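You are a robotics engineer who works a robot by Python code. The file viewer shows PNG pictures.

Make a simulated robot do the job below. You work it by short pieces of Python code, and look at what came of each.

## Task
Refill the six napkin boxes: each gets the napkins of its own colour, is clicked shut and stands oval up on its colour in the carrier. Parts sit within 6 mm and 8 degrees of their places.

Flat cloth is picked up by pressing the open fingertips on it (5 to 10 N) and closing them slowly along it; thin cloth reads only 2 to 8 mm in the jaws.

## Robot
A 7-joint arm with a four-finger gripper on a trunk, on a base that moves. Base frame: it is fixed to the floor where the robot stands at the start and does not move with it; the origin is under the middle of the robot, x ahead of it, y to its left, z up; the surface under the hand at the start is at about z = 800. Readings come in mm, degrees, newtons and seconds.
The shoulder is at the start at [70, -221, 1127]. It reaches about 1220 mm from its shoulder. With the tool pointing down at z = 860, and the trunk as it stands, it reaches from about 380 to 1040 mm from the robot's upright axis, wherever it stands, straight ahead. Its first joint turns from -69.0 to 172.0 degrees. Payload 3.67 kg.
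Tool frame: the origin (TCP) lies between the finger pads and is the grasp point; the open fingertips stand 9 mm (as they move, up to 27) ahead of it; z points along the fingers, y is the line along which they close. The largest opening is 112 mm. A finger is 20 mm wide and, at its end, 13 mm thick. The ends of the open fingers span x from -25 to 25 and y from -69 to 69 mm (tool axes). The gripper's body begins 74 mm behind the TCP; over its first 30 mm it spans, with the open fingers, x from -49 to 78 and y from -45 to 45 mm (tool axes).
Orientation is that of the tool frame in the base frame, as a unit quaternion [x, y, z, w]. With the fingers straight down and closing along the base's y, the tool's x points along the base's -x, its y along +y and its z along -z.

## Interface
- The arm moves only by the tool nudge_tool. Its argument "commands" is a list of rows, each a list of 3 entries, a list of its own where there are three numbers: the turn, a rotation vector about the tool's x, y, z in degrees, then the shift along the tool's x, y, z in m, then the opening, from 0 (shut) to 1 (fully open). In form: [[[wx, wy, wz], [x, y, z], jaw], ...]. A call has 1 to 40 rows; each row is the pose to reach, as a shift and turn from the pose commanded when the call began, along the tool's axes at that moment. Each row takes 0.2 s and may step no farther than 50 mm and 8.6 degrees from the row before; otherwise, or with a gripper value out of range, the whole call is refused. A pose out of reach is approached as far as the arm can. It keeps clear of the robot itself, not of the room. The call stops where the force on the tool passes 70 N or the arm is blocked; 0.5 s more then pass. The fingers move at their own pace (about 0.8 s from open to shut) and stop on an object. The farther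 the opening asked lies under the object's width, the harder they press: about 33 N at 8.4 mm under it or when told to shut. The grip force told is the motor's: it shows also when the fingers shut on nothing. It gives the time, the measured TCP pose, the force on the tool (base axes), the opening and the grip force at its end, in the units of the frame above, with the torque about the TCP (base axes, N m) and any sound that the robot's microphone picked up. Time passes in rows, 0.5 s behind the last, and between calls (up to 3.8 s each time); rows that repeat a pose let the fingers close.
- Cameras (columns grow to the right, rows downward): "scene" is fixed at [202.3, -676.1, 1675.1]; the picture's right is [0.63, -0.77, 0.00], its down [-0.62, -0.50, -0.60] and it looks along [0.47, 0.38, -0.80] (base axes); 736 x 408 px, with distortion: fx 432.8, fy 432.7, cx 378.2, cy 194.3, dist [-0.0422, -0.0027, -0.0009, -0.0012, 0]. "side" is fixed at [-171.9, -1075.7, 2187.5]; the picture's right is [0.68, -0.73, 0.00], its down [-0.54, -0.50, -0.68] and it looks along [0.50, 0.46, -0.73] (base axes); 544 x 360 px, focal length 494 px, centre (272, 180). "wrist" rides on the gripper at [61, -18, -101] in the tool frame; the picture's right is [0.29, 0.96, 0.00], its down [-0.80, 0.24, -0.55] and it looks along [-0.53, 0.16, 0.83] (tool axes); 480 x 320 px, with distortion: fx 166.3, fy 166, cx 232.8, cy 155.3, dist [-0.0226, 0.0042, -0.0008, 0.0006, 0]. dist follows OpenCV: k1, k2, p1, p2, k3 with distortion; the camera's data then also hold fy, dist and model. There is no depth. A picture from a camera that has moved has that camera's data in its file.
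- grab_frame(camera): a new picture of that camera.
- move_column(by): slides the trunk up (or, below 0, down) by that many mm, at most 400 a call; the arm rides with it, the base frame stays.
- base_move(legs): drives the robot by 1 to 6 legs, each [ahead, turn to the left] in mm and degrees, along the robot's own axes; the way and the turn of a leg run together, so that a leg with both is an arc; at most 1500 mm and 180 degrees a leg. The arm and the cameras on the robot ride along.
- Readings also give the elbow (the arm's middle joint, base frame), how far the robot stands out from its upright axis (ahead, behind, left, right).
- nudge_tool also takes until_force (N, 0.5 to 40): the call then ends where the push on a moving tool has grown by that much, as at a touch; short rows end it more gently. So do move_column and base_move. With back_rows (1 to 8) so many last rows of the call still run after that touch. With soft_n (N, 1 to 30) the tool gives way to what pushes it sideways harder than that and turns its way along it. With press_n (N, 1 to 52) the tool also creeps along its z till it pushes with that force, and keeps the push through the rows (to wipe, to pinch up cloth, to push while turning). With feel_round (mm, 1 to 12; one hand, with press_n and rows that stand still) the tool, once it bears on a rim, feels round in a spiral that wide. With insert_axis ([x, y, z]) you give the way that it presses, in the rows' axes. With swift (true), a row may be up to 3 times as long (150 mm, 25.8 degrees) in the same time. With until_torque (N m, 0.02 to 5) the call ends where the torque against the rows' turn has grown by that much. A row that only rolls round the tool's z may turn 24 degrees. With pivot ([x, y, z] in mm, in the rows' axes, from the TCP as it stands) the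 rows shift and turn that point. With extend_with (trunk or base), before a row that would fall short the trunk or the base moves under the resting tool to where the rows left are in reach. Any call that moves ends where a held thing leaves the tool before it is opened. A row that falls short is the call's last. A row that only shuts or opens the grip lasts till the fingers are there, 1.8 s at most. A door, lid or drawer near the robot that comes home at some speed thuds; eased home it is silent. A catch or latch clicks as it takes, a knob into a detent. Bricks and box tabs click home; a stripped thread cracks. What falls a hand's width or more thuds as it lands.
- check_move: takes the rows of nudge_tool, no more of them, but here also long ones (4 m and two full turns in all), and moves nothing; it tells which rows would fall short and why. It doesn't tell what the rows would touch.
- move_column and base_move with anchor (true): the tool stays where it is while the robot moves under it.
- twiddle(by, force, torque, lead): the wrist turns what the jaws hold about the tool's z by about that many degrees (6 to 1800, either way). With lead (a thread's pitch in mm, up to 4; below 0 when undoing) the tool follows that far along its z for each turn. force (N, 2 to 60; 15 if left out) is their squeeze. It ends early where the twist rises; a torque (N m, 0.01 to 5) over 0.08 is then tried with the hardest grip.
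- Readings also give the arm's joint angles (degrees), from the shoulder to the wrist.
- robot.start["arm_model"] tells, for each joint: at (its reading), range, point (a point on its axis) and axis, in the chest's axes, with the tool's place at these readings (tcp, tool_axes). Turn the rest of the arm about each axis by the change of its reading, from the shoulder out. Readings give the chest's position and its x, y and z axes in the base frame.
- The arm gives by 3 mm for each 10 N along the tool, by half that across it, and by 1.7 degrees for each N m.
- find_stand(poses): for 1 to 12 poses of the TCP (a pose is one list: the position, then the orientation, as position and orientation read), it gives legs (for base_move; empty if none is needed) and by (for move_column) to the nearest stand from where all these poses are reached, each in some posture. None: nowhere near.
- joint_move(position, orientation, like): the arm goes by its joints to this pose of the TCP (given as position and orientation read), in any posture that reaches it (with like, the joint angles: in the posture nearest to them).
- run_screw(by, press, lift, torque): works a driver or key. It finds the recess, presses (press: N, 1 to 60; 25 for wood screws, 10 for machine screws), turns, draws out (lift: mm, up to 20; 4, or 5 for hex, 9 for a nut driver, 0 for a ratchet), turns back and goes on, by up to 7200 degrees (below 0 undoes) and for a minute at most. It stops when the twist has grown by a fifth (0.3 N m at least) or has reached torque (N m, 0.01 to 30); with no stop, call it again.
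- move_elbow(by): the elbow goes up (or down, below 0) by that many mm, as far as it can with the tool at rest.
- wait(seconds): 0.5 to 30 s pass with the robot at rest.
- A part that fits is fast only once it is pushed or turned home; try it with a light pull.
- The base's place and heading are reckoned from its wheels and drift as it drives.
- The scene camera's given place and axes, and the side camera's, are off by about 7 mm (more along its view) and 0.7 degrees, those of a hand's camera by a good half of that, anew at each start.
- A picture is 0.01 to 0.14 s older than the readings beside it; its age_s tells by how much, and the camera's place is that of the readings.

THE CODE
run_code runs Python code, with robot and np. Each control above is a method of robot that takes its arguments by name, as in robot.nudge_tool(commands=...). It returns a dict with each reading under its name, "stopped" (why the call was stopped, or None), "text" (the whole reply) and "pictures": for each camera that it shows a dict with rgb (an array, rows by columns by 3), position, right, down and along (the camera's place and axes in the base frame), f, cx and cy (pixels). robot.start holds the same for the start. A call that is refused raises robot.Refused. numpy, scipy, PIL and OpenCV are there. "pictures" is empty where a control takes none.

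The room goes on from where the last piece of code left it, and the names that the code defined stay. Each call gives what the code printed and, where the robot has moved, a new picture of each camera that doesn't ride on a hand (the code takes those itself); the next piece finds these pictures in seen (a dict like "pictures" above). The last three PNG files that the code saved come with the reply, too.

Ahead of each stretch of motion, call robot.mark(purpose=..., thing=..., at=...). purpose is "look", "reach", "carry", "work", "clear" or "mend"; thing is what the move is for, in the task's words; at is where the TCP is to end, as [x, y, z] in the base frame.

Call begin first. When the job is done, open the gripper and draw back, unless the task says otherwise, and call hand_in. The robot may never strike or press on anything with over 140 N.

Request:
begin()

```text
The code runs in /workdir/runs/start0.
t: 0.0
position: [525.8, 112.9, 1053.0]
orientation: [0.001, 1.0, 0.0, 0.0]
force: [-0.2, -0.1, 0.1]
wrist_torque: [0.02, -0.02, 0.01]
gripper_width: 111.9
grip_force: 0.1
joint angles: [157.7, -4.1, 40.4, 117.2, -16.3, -44.2, 51.1]
elbow: [291.0, -163.1, 1595.1]
trunk travel left (down, up): [-575.0, 265.0]
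robot x, y, heading: [0.7, 0.5, 0.2]
stands out: [595.0, 280.0, 300.0, 300.0]
chest position: [1.3, -0.9, 1126.4]
chest axes: [[1.0, 0.0, -0.0001], [0.0, 1.0, 0.0001], [0.0001, -0.0001, 1.0]]
at 0 s; pictures: scene, side
```

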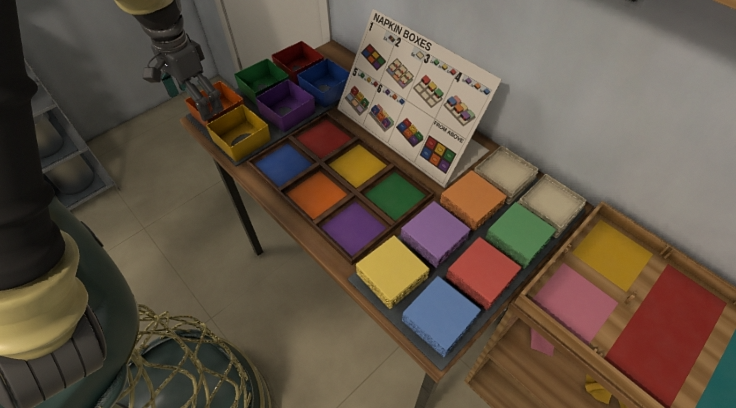

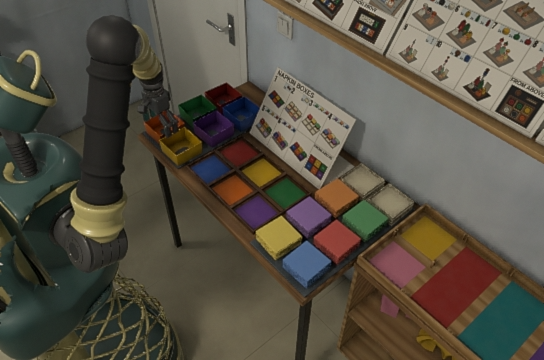

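```python
import numpy as np, cv2
from PIL import Image
print(robot.start.keys())
print(robot.start['arm_model'])
for k,v in robot.start['pictures'].items():
    print(k,{a:b for a,b in v.items() if a!='rgb'})
def save(p,name,box=None,s=1):
    im=p['rgb'] if isinstance(p,dict) else p
    im=np.asarray(im)
    if box: im=im[box[1]:box[3],box[0]:box[2]]
    im=cv2.resize(im,None,fx=s,fy=s,interpolation=cv2.INTER_CUBIC)
    Image.fromarray(im).save(name)
sc=robot.start['pictures']['scene']
save(sc,'card.png',(330,0,510,195),6)
save(sc,'table.png',(170,20,600,380),3)
w=robot.grab_frame(camera='wrist')
print(w['text'])
wp=w['pictures']['wrist']
print({a:b for a,b in wp.items() if a!='rgb'})
save(wp,'w.png',None,3)
```

```text
dict_keys(['stopped', 'text', 't', 'position', 'orientation', 'force', 'wrist_torque', 'gripper_width', 'grip_force', 'joint angles', 'elbow', 'trunk travel left (down, up)', 'robot x, y, heading', 'stands out', 'chest position', 'chest axes', 'pictures', 'arm_model'])
{'at': [157.71, -4.11, 40.41, 117.22, -16.3, -44.16, 51.06], 'range': [[-66.0, 170.0], [-23.0, 147.0], [-147.0, 147.0], [2.0, 144.0], [-164.0, 164.0], [-115.0, 115.0], [-172.0, 172.0]], 'point': [[69.8, -136.0, 0.1], [69.8, -221.3, 0.1], [128.9, -210.1, 144.1], [291.7, -160.4, 467.9], [382.7, -64.0, 382.2], [525.6, 112.9, 148.1], [525.7, 112.9, 93.1]], 'axis': [[0.0, -1.0, 0.0001], [0.9253, 0.0, -0.3792], [0.3783, 0.0717, 0.9229], [-0.6204, 0.7596, 0.1953], [0.4379, 0.5421, -0.7172], [0.7781, -0.6282, 0.0003], [0.0004, 0.0, -1.0]], 'slides': [False, False, False, False, False, False, False], 'tcp': [525.7, 112.9, -73.4], 'tool_axes': [[-1.0, -0.0005, -0.0004], [-0.0005, 1.0, 0.0], [0.0004, 0.0, -1.0]]}
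scene {'position': array([ 202.3, -676.1, 1675.1]), 'right': array([ 0.6324, -0.7746,  0.    ]), 'down': array([-0.6183, -0.5049, -0.6023]), 'along': array([ 0.4666,  0.3809, -0.7983]), 'f': 432.8, 'cx': 378.2, 'cy': 194.3, 'fy': 432.7, 'dist': array([-0.0422, -0.0027, -0.0009, -0.0012,  0.    ]), 'model': 'radial', 'age_s': 0.046}
wrist {'position': array([ 464.4,   94.5, 1156.3]), 'right': array([-0.2885,  0.9575,  0.0013]), 'down': array([0.7975, 0.2397, 0.5537]), 'along': array([ 0.5298,  0.1607, -0.8327]), 'f': 166.3, 'cx': 232.8, 'cy': 155.3, 'fy': 166.0, 'dist': array([-0.0226,  0.0042, -0.0008,  0.0006,  0.    ]), 'model': 'radial', 'age_s': 0.022}
side {'position': array([ -171.9, -1075.7,  2187.5]), 'right': array([ 0.684 , -0.7295,  0.    ]), 'down': array([-0.5356, -0.5022, -0.6789]), 'along': array([ 0.4953,  0.4644, -0.7342]), 'f': 494.5, 'cx': 272.0, 'cy': 180.0, 'age_s': 0.044}
taken
{'position': array([ 464.4,   94.5, 1156.3]), 'right': array([-0.2885,  0.9575,  0.0013]), 'down': array([0.7975, 0.2397, 0.5537]), 'along': array([ 0.5298,  0.1607, -0.8327]), 'f': 166.3, 'cx': 232.8, 'cy': 155.3, 'fy': 166.0, 'dist': array([-0.0226,  0.0042, -0.0008,  0.0006,  0.    ]), 'model': 'radial', 'age_s': 0.022}
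at 0 s; pictures: card.png, table.png, w.png
```

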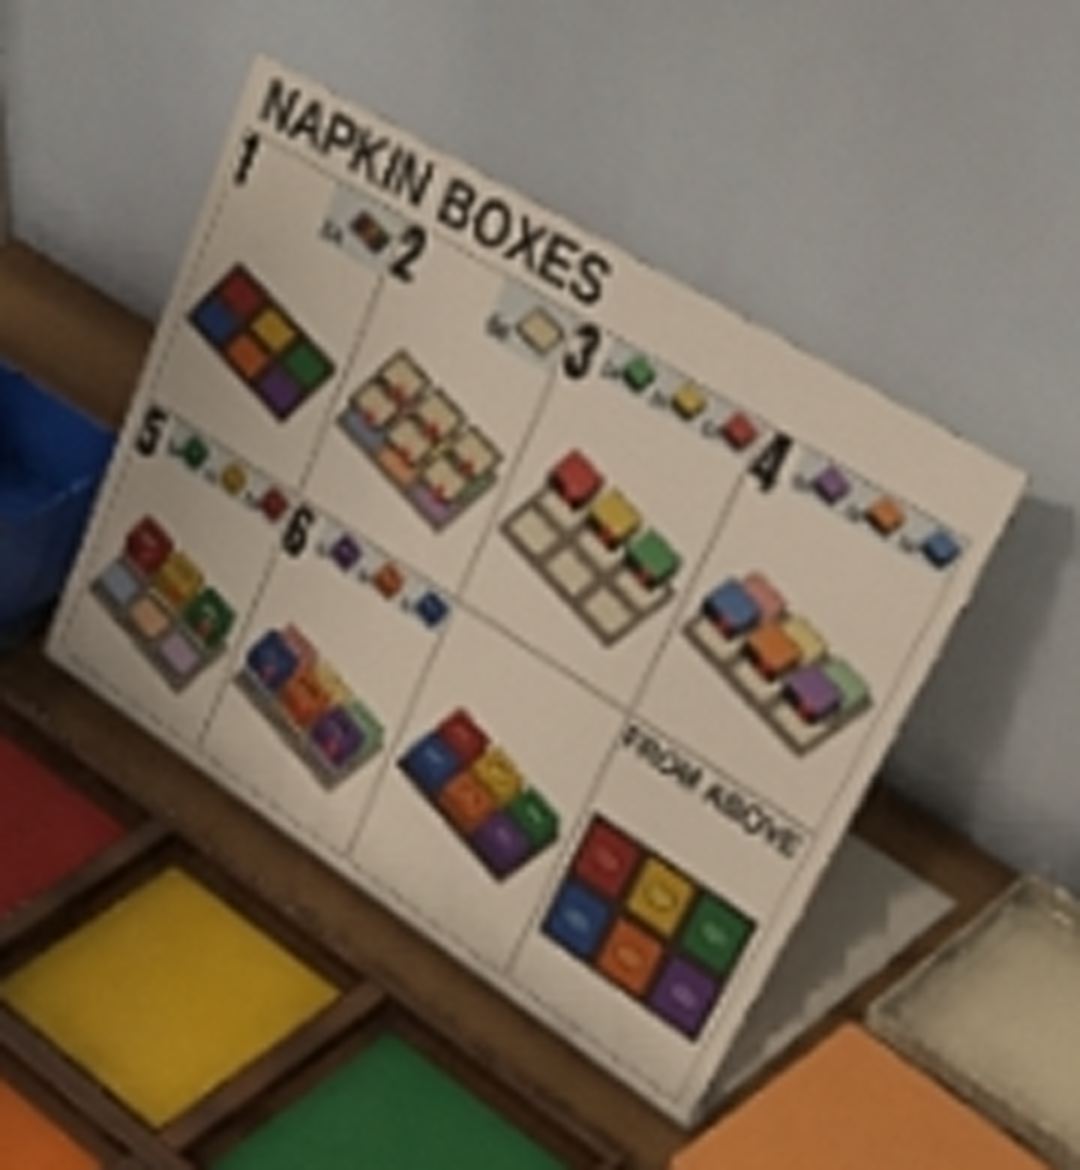

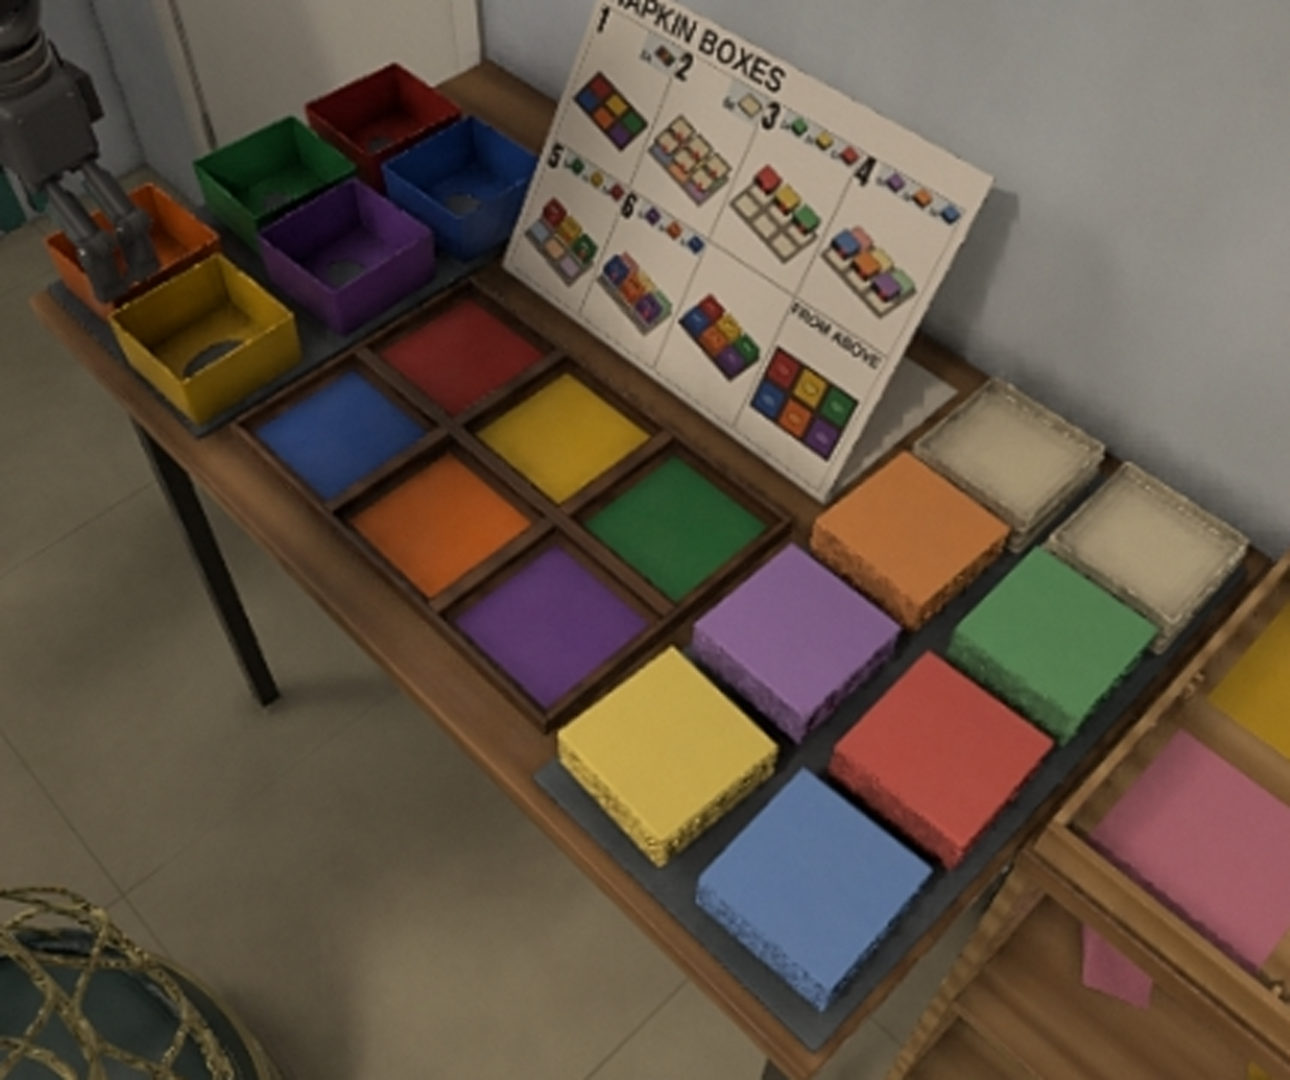

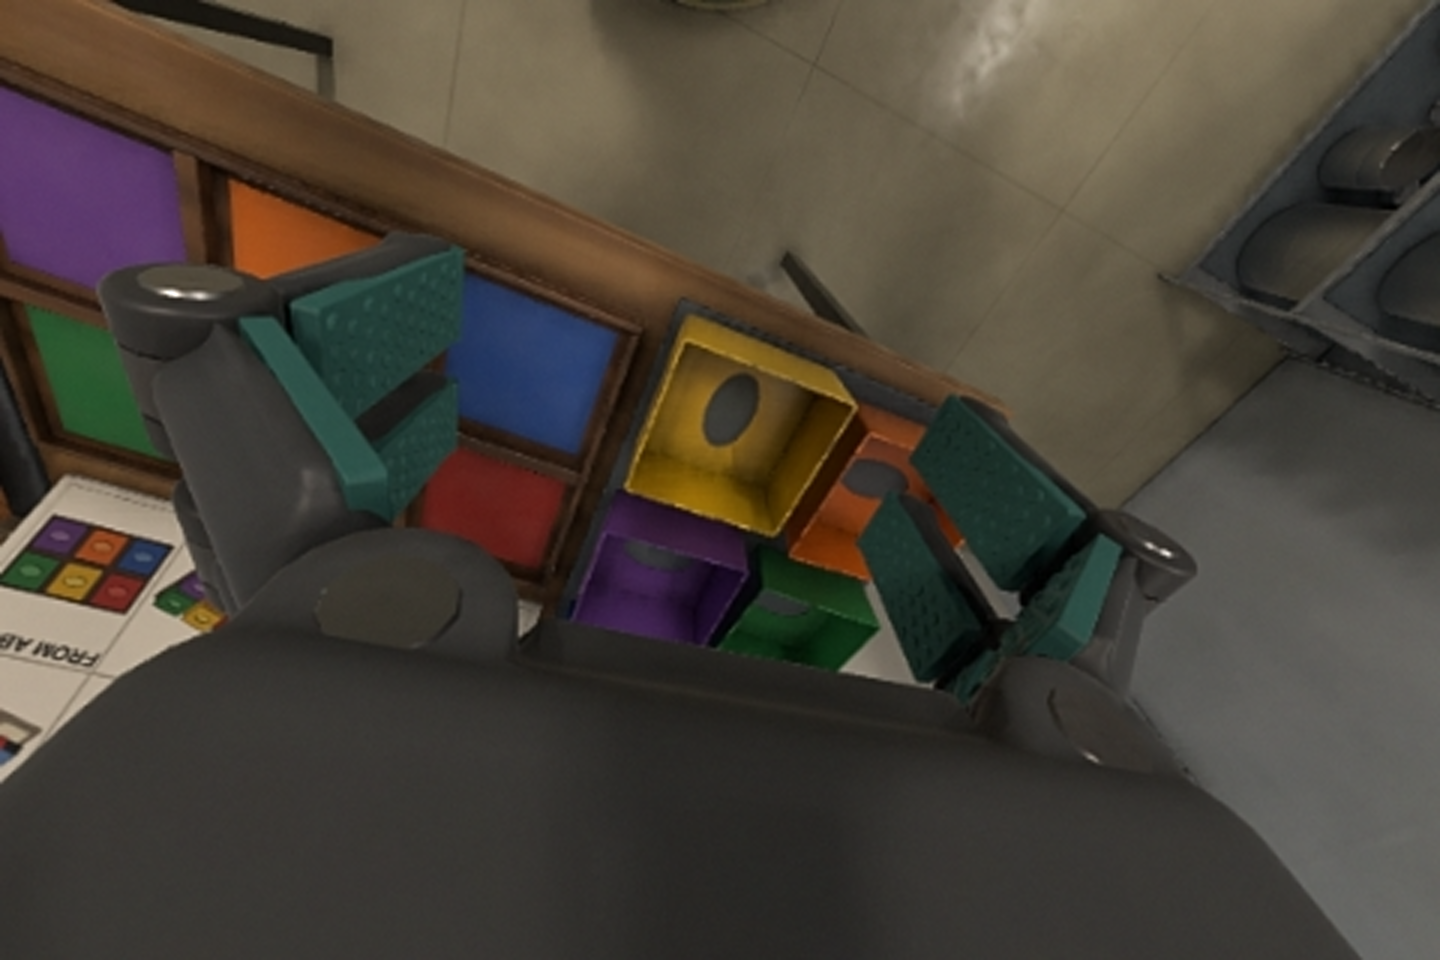

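```python
def grab(cam,n=1):
    ps=[robot.grab_frame(camera=cam)['pictures'][cam] for i in range(n)]
    p=dict(ps[-1]); p['rgb']=np.clip(np.mean([q['rgb'].astype(float) for q in ps],0)+.5,0,255).astype(np.uint8)
    return p
S0=grab('scene',12); D0=grab('side',12); W0=grab('wrist',8)
def Kd(p):
    K=np.array([[p['f'],0,p['cx']],[0,p.get('fy',p['f']),p['cy']],[0,0,1.]])
    return K,np.array(p.get('dist',np.zeros(5)),float)
def Rm(p): return np.array([p['right'],p['down'],p['along']],float)
def proj(p,P):
    P=np.asarray(P,float); sh=P.shape[:-1]
    c=(P.reshape(-1,3)-p['position'])@Rm(p).T
    K,d=Kd(p)
    x=c[:,0]/c[:,2]; y=c[:,1]/c[:,2]; r2=x*x+y*y
    k=1+d[0]*r2+d[1]*r2*r2+d[4]*r2**3
    xd=x*k+2*d[2]*x*y+d[3]*(r2+2*x*x); yd=y*k+d[2]*(r2+2*y*y)+2*d[3]*x*y
    return np.stack([K[0,0]*xd+K[0,2],K[1,1]*yd+K[1,2]],-1).reshape(*sh,2)
def ray(p,uv):
    K,d=Kd(p)
    n=cv2.undistortPointsIter(np.array(uv,float).reshape(-1,1,2),K,d,None,None,(3,50,1e-9)).reshape(-1,2)
    r=np.c_[n,np.ones(len(n))]@Rm(p)
    return r/np.linalg.norm(r,axis=1,keepdims=True)
def onz(p,uv,z):
    r=ray(p,uv); return p['position']+r*((z-p['position'][2])/r[:,2])[:,None]
def tri(obs):
    A=np.zeros((3,3));b=np.zeros(3)
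    for p,uv in obs:
        r=ray(p,uv)[0];M=np.eye(3)-np.outer(r,r);A+=M;b+=M@p['position']
    X=np.linalg.solve(A,b)
    return X,[np.round(proj(p,X)-uv,1) for p,uv in obs]
def ortho(p,z,xr,yr,s=2,grid=50):
    # picture: up=+x, left=+y
    xs=np.arange(xr[1],xr[0],-1/s); ys=np.arange(yr[1],yr[0],-1/s)
    Y,X=np.meshgrid(ys,xs)
    uv=proj(p,np.stack([X,Y,np.full_like(X,z)],-1)).astype(np.float32)
    im=cv2.remap(p['rgb'],uv[...,0],uv[...,1],cv2.INTER_CUBIC)
    if grid:
        for x in range(int(np.ceil(xr[0]/grid)*grid),int(xr[1]),grid):
            r=int((xr[1]-x)*s); cv2.line(im,(0,r),(10,r),(255,255,255),1); cv2.putText(im,str(x),(12,r+4),0,.4,(255,255,255),1)
            for y in range(int(np.ceil(yr[0]/grid)*grid),int(yr[1]),grid):
                c=int((yr[1]-y)*s); cv2.drawMarker(im,(c,r),(255,255,255),0,5,1)
        for y in range(int(np.ceil(yr[0]/grid)*grid),int(yr[1]),grid):
            c=int((yr[1]-y)*s); cv2.putText(im,str(y),(c-14,14),0,.4,(255,255,255),1)
    return im
src=np.float32([[258,52],[1028,474],[690,1130],[44,656]])/6+np.float32([330,0])-5/12
H=cv2.getPerspectiveTransform(np.float32([[0,0],[1400,0],[1400,1000],[0,1000]]),src)
Image.fromarray(cv2.warpPerspective(S0['rgb'],H,(1400,1000),flags=cv2.INTER_LANCZOS4|cv2.WARP_INVERSE_MAP)).save('card.png')
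Image.fromarray(ortho(S0,800,(400,1000),(-550,450),1.5)).save('o.png')
save(S0,'a.png',(430,135,600,265),8)
```

```text
at 0 s; pictures: card.png, o.png, a.png
```

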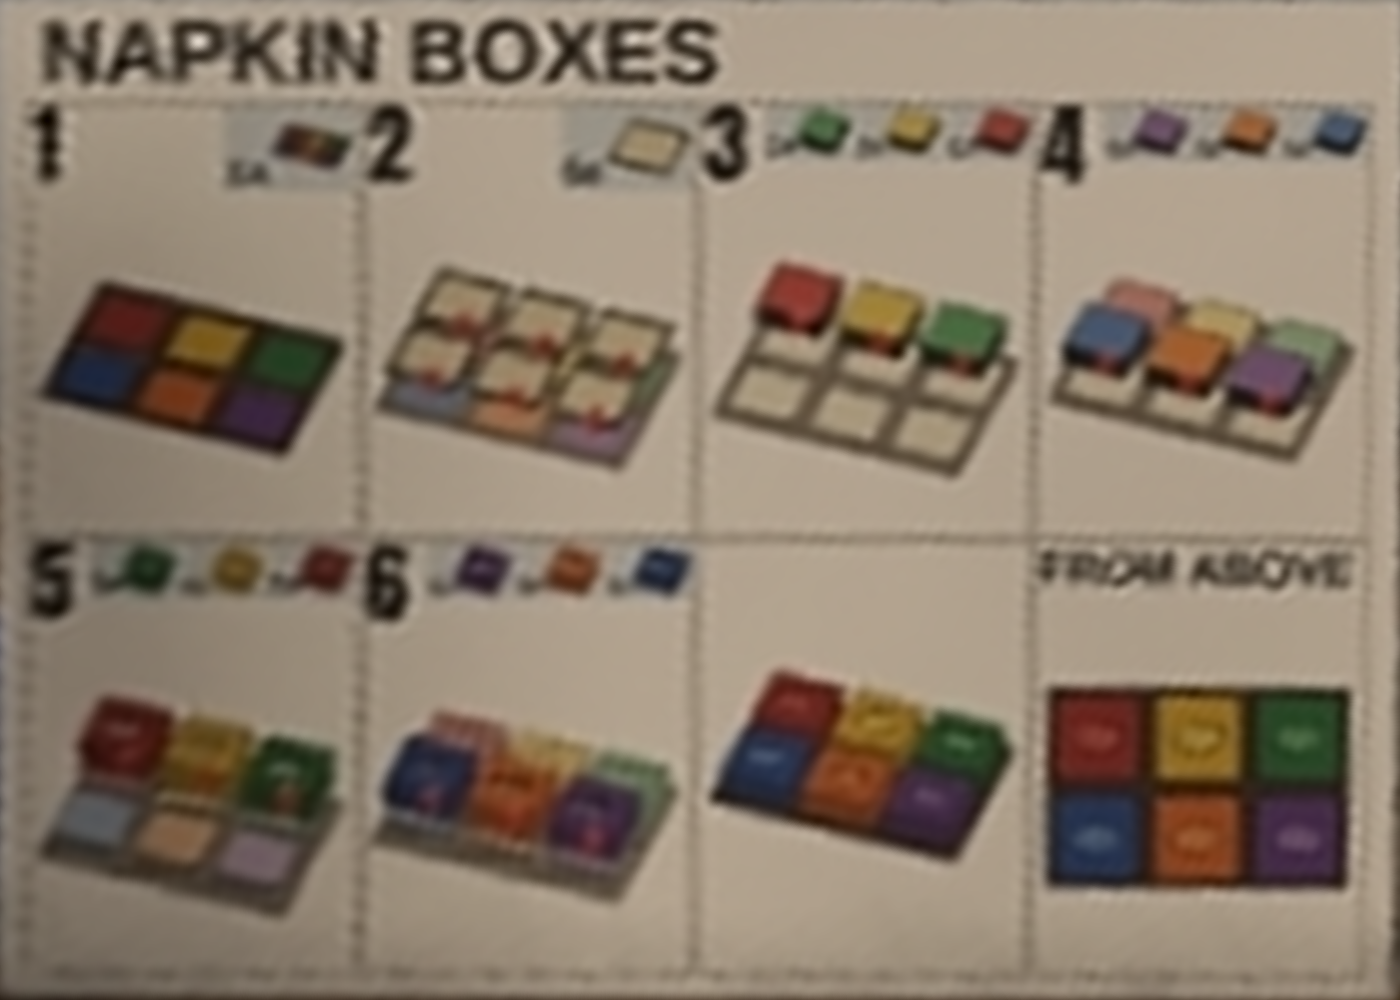

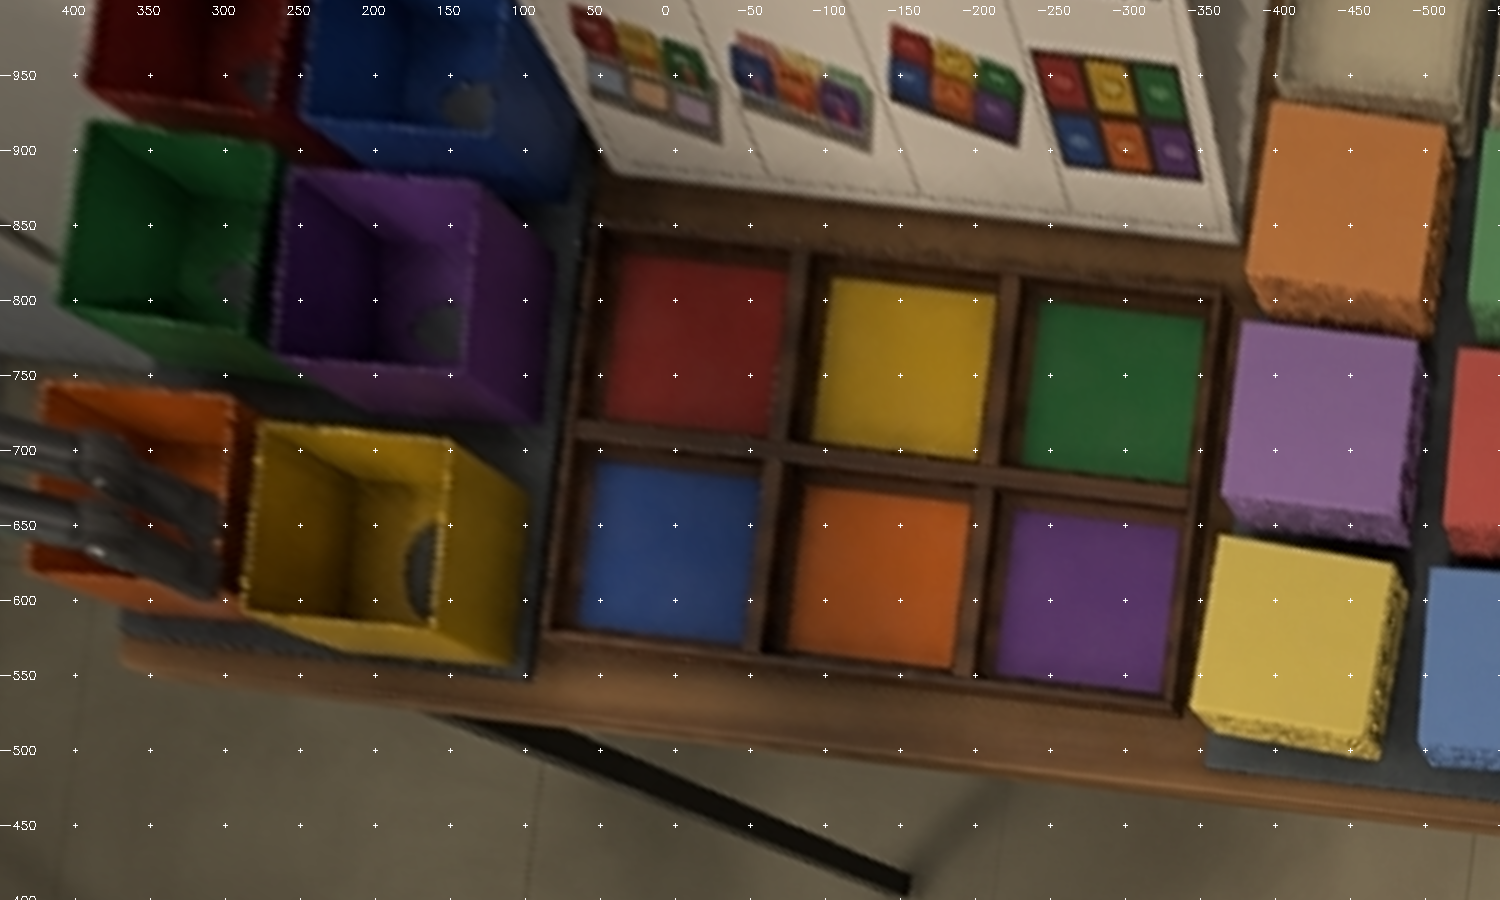

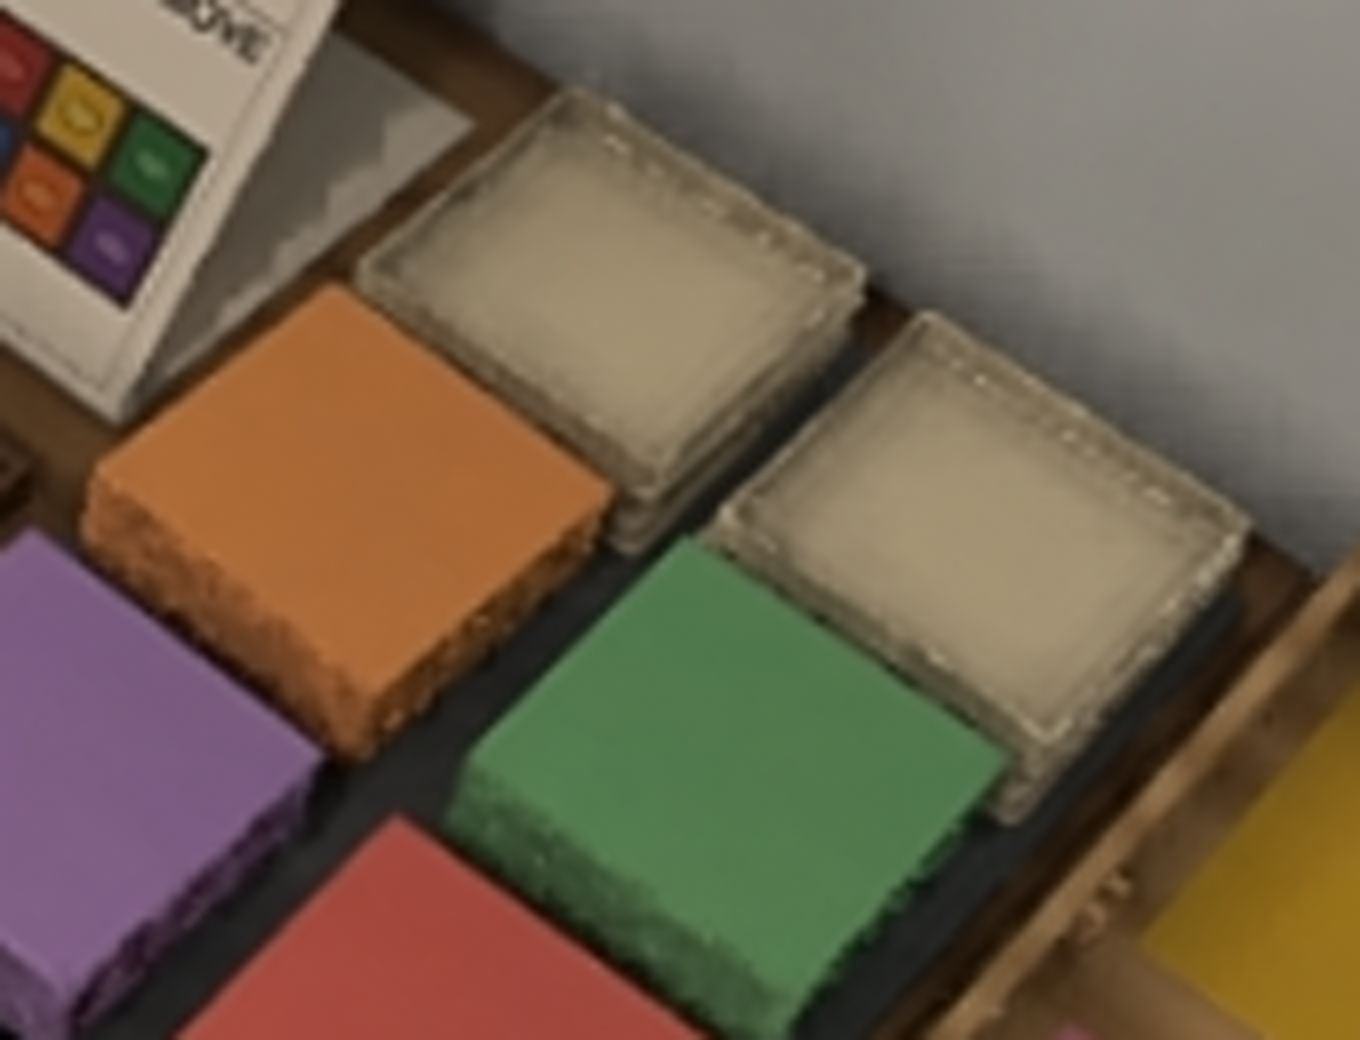

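```python
def zoom(p,box,s,name,step=10):
    im=p['rgb'][box[1]:box[3],box[0]:box[2]]
    im=cv2.resize(im,None,fx=s,fy=s,interpolation=cv2.INTER_CUBIC).copy()
    im=(255*(im/255.)**0.75).astype(np.uint8)
    for u in range(int(np.ceil(box[0]/step)*step),box[2],step):
        c=int((u-box[0]+.5)*s); cv2.line(im,(c,0),(c,8),(255,255,255),1); cv2.putText(im,str(u),(c-12,20),0,.4,(255,255,255),1)
    for v in range(int(np.ceil(box[1]/step)*step),box[3],step):
        r=int((v-box[1]+.5)*s); cv2.line(im,(0,r),(8,r),(255,255,255),1); cv2.putText(im,str(v),(10,r+4),0,.4,(255,255,255),1)
    Image.fromarray(im).save(name)
zoom(S0,(180,30,360,180),8,'a.png')
zoom(W0,(140,70,340,240),7,'b.png')
zoom(D0,(135,70,275,180),10,'c.png')
```

```text
at 0 s; pictures: a.png, b.png, c.png
```

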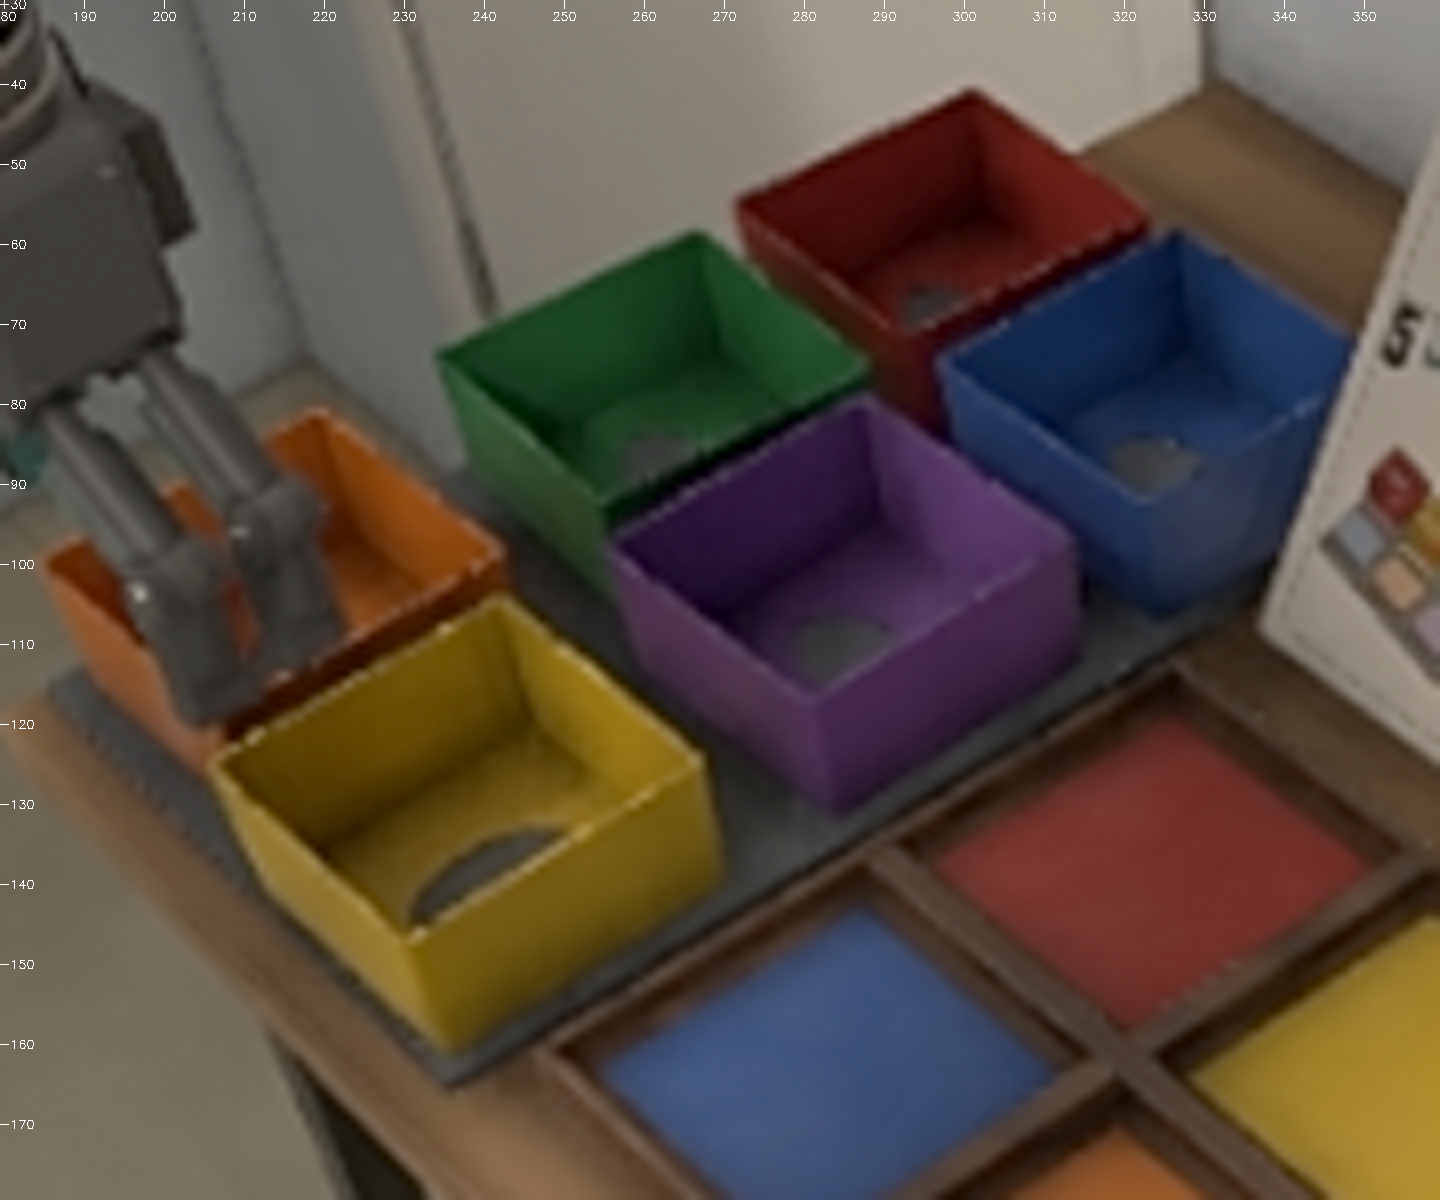

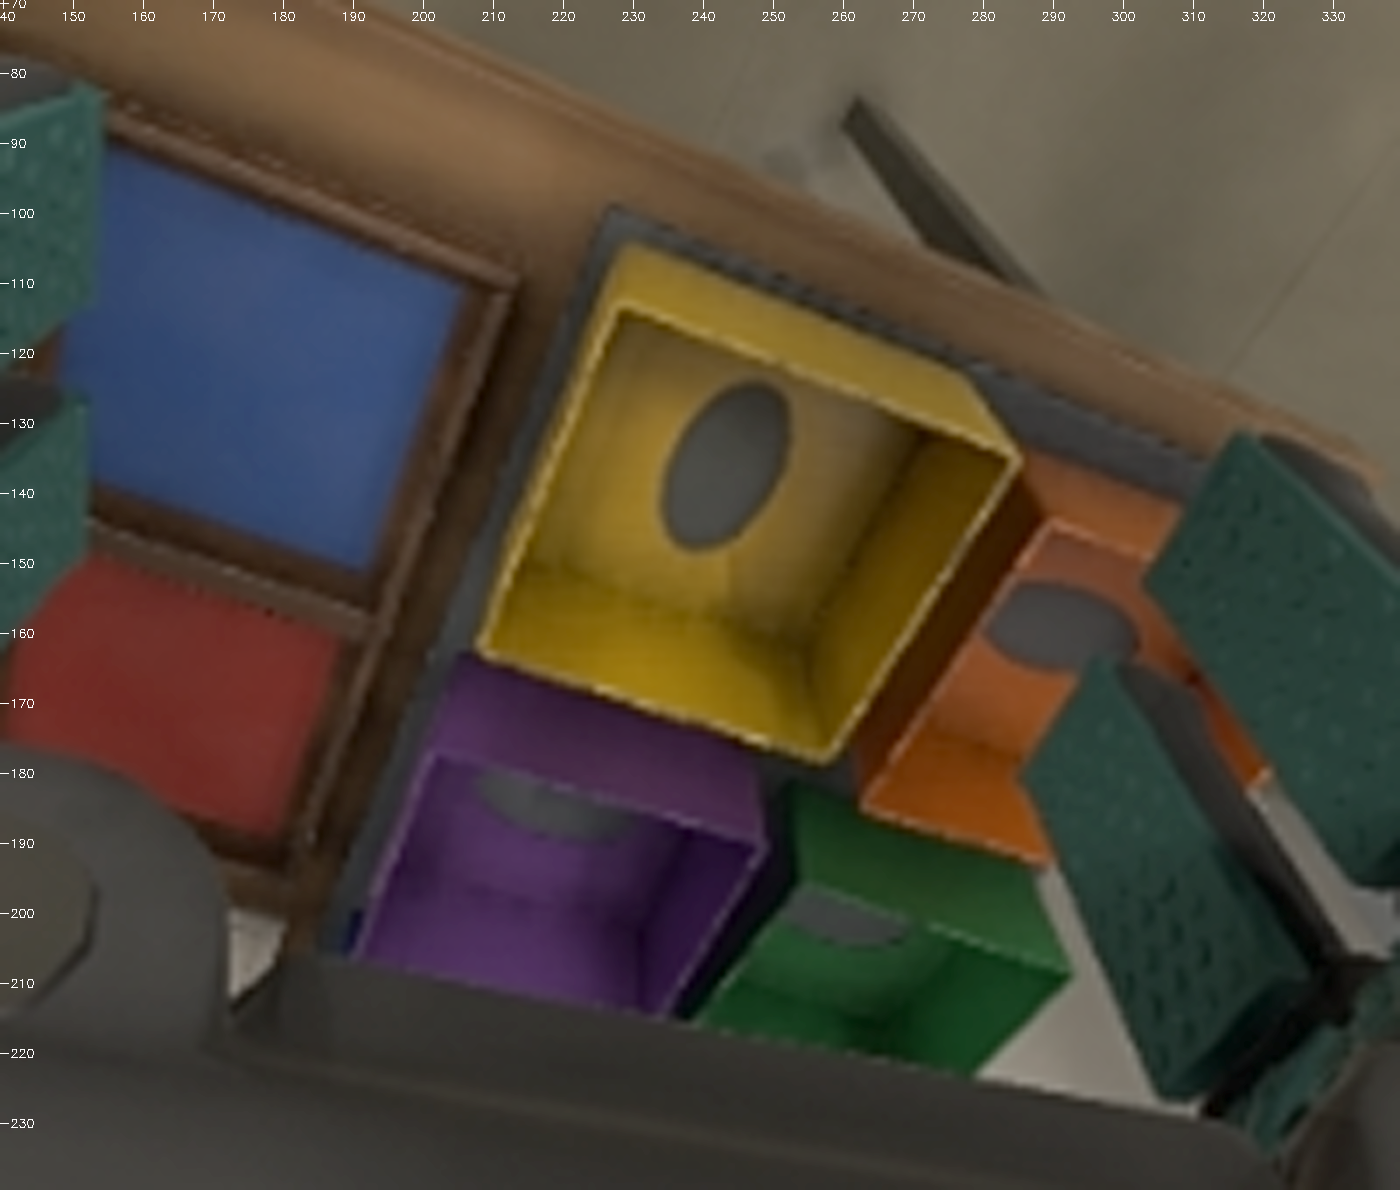

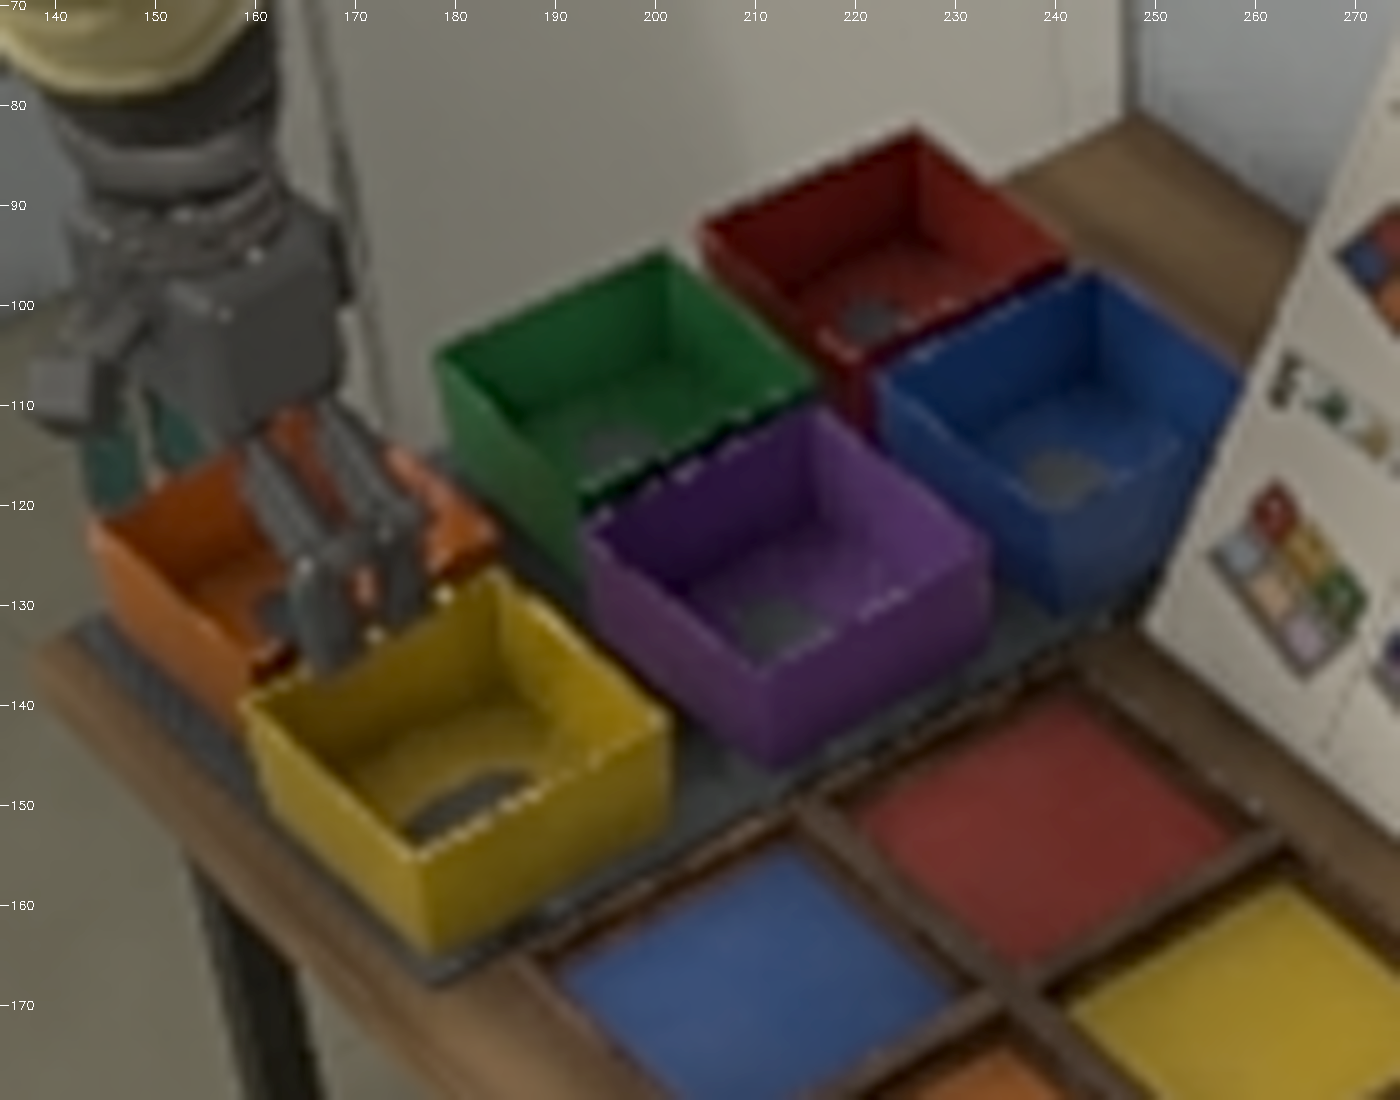

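```python
def zs(x,y,box,s): return np.array([box[0]+x/s-.5,box[1]+y/s-.5])
a=lambda x,y:zs(x,y,(180,30),8); b=lambda x,y:zs(x,y,(140,70),7); c=lambda x,y:zs(x,y,(135,70),10)
pts={
'y_nr':(a(412,940),b(618,305),c(418,860)),
'y_nl':(a(211,765),b(1022,458),c(240,705)),
'y_fl':(a(503,594),b(829,765),c(495,568)),
'y_fr':(a(706,760),b(477,653),c(672,718)),
'y_nr_b':(a(450,1057),b(627,243),c(437,955)),
'p_nr':(a(811,706),b(432,752),c(765,668)),
'p_nl':(a(606,546),b(766,847),c(583,525)),
'blue_nl':(a(598,1075),b(466,290),c(555,985)),
'blue_fl':(a(860,905),b(362,575),c(790,842)),
'red_fl':(a(1165,715),b(275,838),c(1070,695)),
'g_nl':(a(436,354),b(1072,972),c(433,352)),
'mat':(a(450,1088),b(610,203),c(437,985)),
}
for k,(u,v,w) in pts.items():
    X,r=tri([(S0,u),(W0,v)]); X2,r2=tri([(S0,u),(W0,v),(D0,w)])
    print(k,X.round(1),r,X2.round(1),r2)
zoom(S0,(335,140,600,370),5,'a.png')
zoom(D0,(245,155,425,310),8,'c.png')
```

```text
y_nr [566.8 117.3 847. ] [array([ 1.1, -1.1]), array([ 0.7, -2. ])] [565.3 116.6 854.9] [array([ 0. , -2.7]), array([ 0.5, -1.5]), array([0.4, 1.3])]
y_nl [581.1 249.4 835.5] [array([ 1.2, -1.1]), array([ 0.9, -1.8])] [578.2 244.8 846.1] [array([ 0.1, -2.6]), array([ 0.9, -1.4]), array([0.5, 1.3])]
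y_fl [697.8 228.1 851. ] [array([ 0.6, -2.5]), array([-0.1, -3.1])] [696.1 227.2 855.5] [array([-0. , -3.3]), array([ 0.1, -2.5]), array([0.4, 0.9])]
y_fr [684.5 103.3 853.5] [array([ 0.9, -2.3]), array([ 0.3, -3. ])] [683.  103.5 858.5] [array([ 0.1, -3.4]), array([ 0.2, -2.2]), array([0.3, 1.2])]
y_nr_b [565.8 118.9 789.1] [array([ 1.4, -1.2]), array([ 0.8, -2.1])] [564.6 117.7 800.1] [array([ 0.3, -3.4]), array([ 0.4, -1.4]), array([0.2, 1.8])]
p_nr [726.7  96.5 854.4] [array([ 0.8, -3. ]), array([ 0.1, -3.6])] [725.7  97.  859.2] [array([ 0.1, -4.2]), array([ 0.1, -2.5]), array([0.2, 1.4])]
p_nl [737.7 218.5 853.4] [array([ 0.4, -2.9]), array([-0.4, -3.4])] [736.  218.1 857.8] [array([-0.3, -3.8]), array([-0.2, -2.7]), array([0.4, 1.1])]
blue_nl [593.6  73.5 789.9] [array([ 1.5, -1.6]), array([ 0.8, -2.6])] [591.   74.  797.8] [array([ 0. , -3.1]), array([ 0.8, -2.5]), array([0.9, 1.1])]
blue_fl [702.4  58.3 798.5] [array([ 1.2, -2.5]), array([ 0.4, -3.1])] [700.   59.  805.9] [array([-0., -4.]), array([ 0.2, -2.2]), array([0.5, 1.5])]
red_fl [839.3  42.5 801.6] [array([ 0.7, -3.1]), array([-0. , -3.2])] [838.7  43.2 804.8] [array([ 0.2, -4. ]), array([-0. , -2.6]), array([0.1, 1. ])]
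g_nl [766.7 352.8 856.4] [array([-0.4, -2.8]), array([-1.3, -3. ])] [767.8 354.4 856.8] [array([-0.5, -3.2]), array([-0.9, -2.5]), array([0.2, 0.6])]
mat [557.2 110.6 785.8] [array([ 1.2, -0.9]), array([ 0.7, -1.7])] [556.4 109.5 795.7] [array([ 0.3, -3. ]), array([ 0.2, -1. ]), array([0.1, 1.7])]
at 0 s; pictures: a.png, c.png
```

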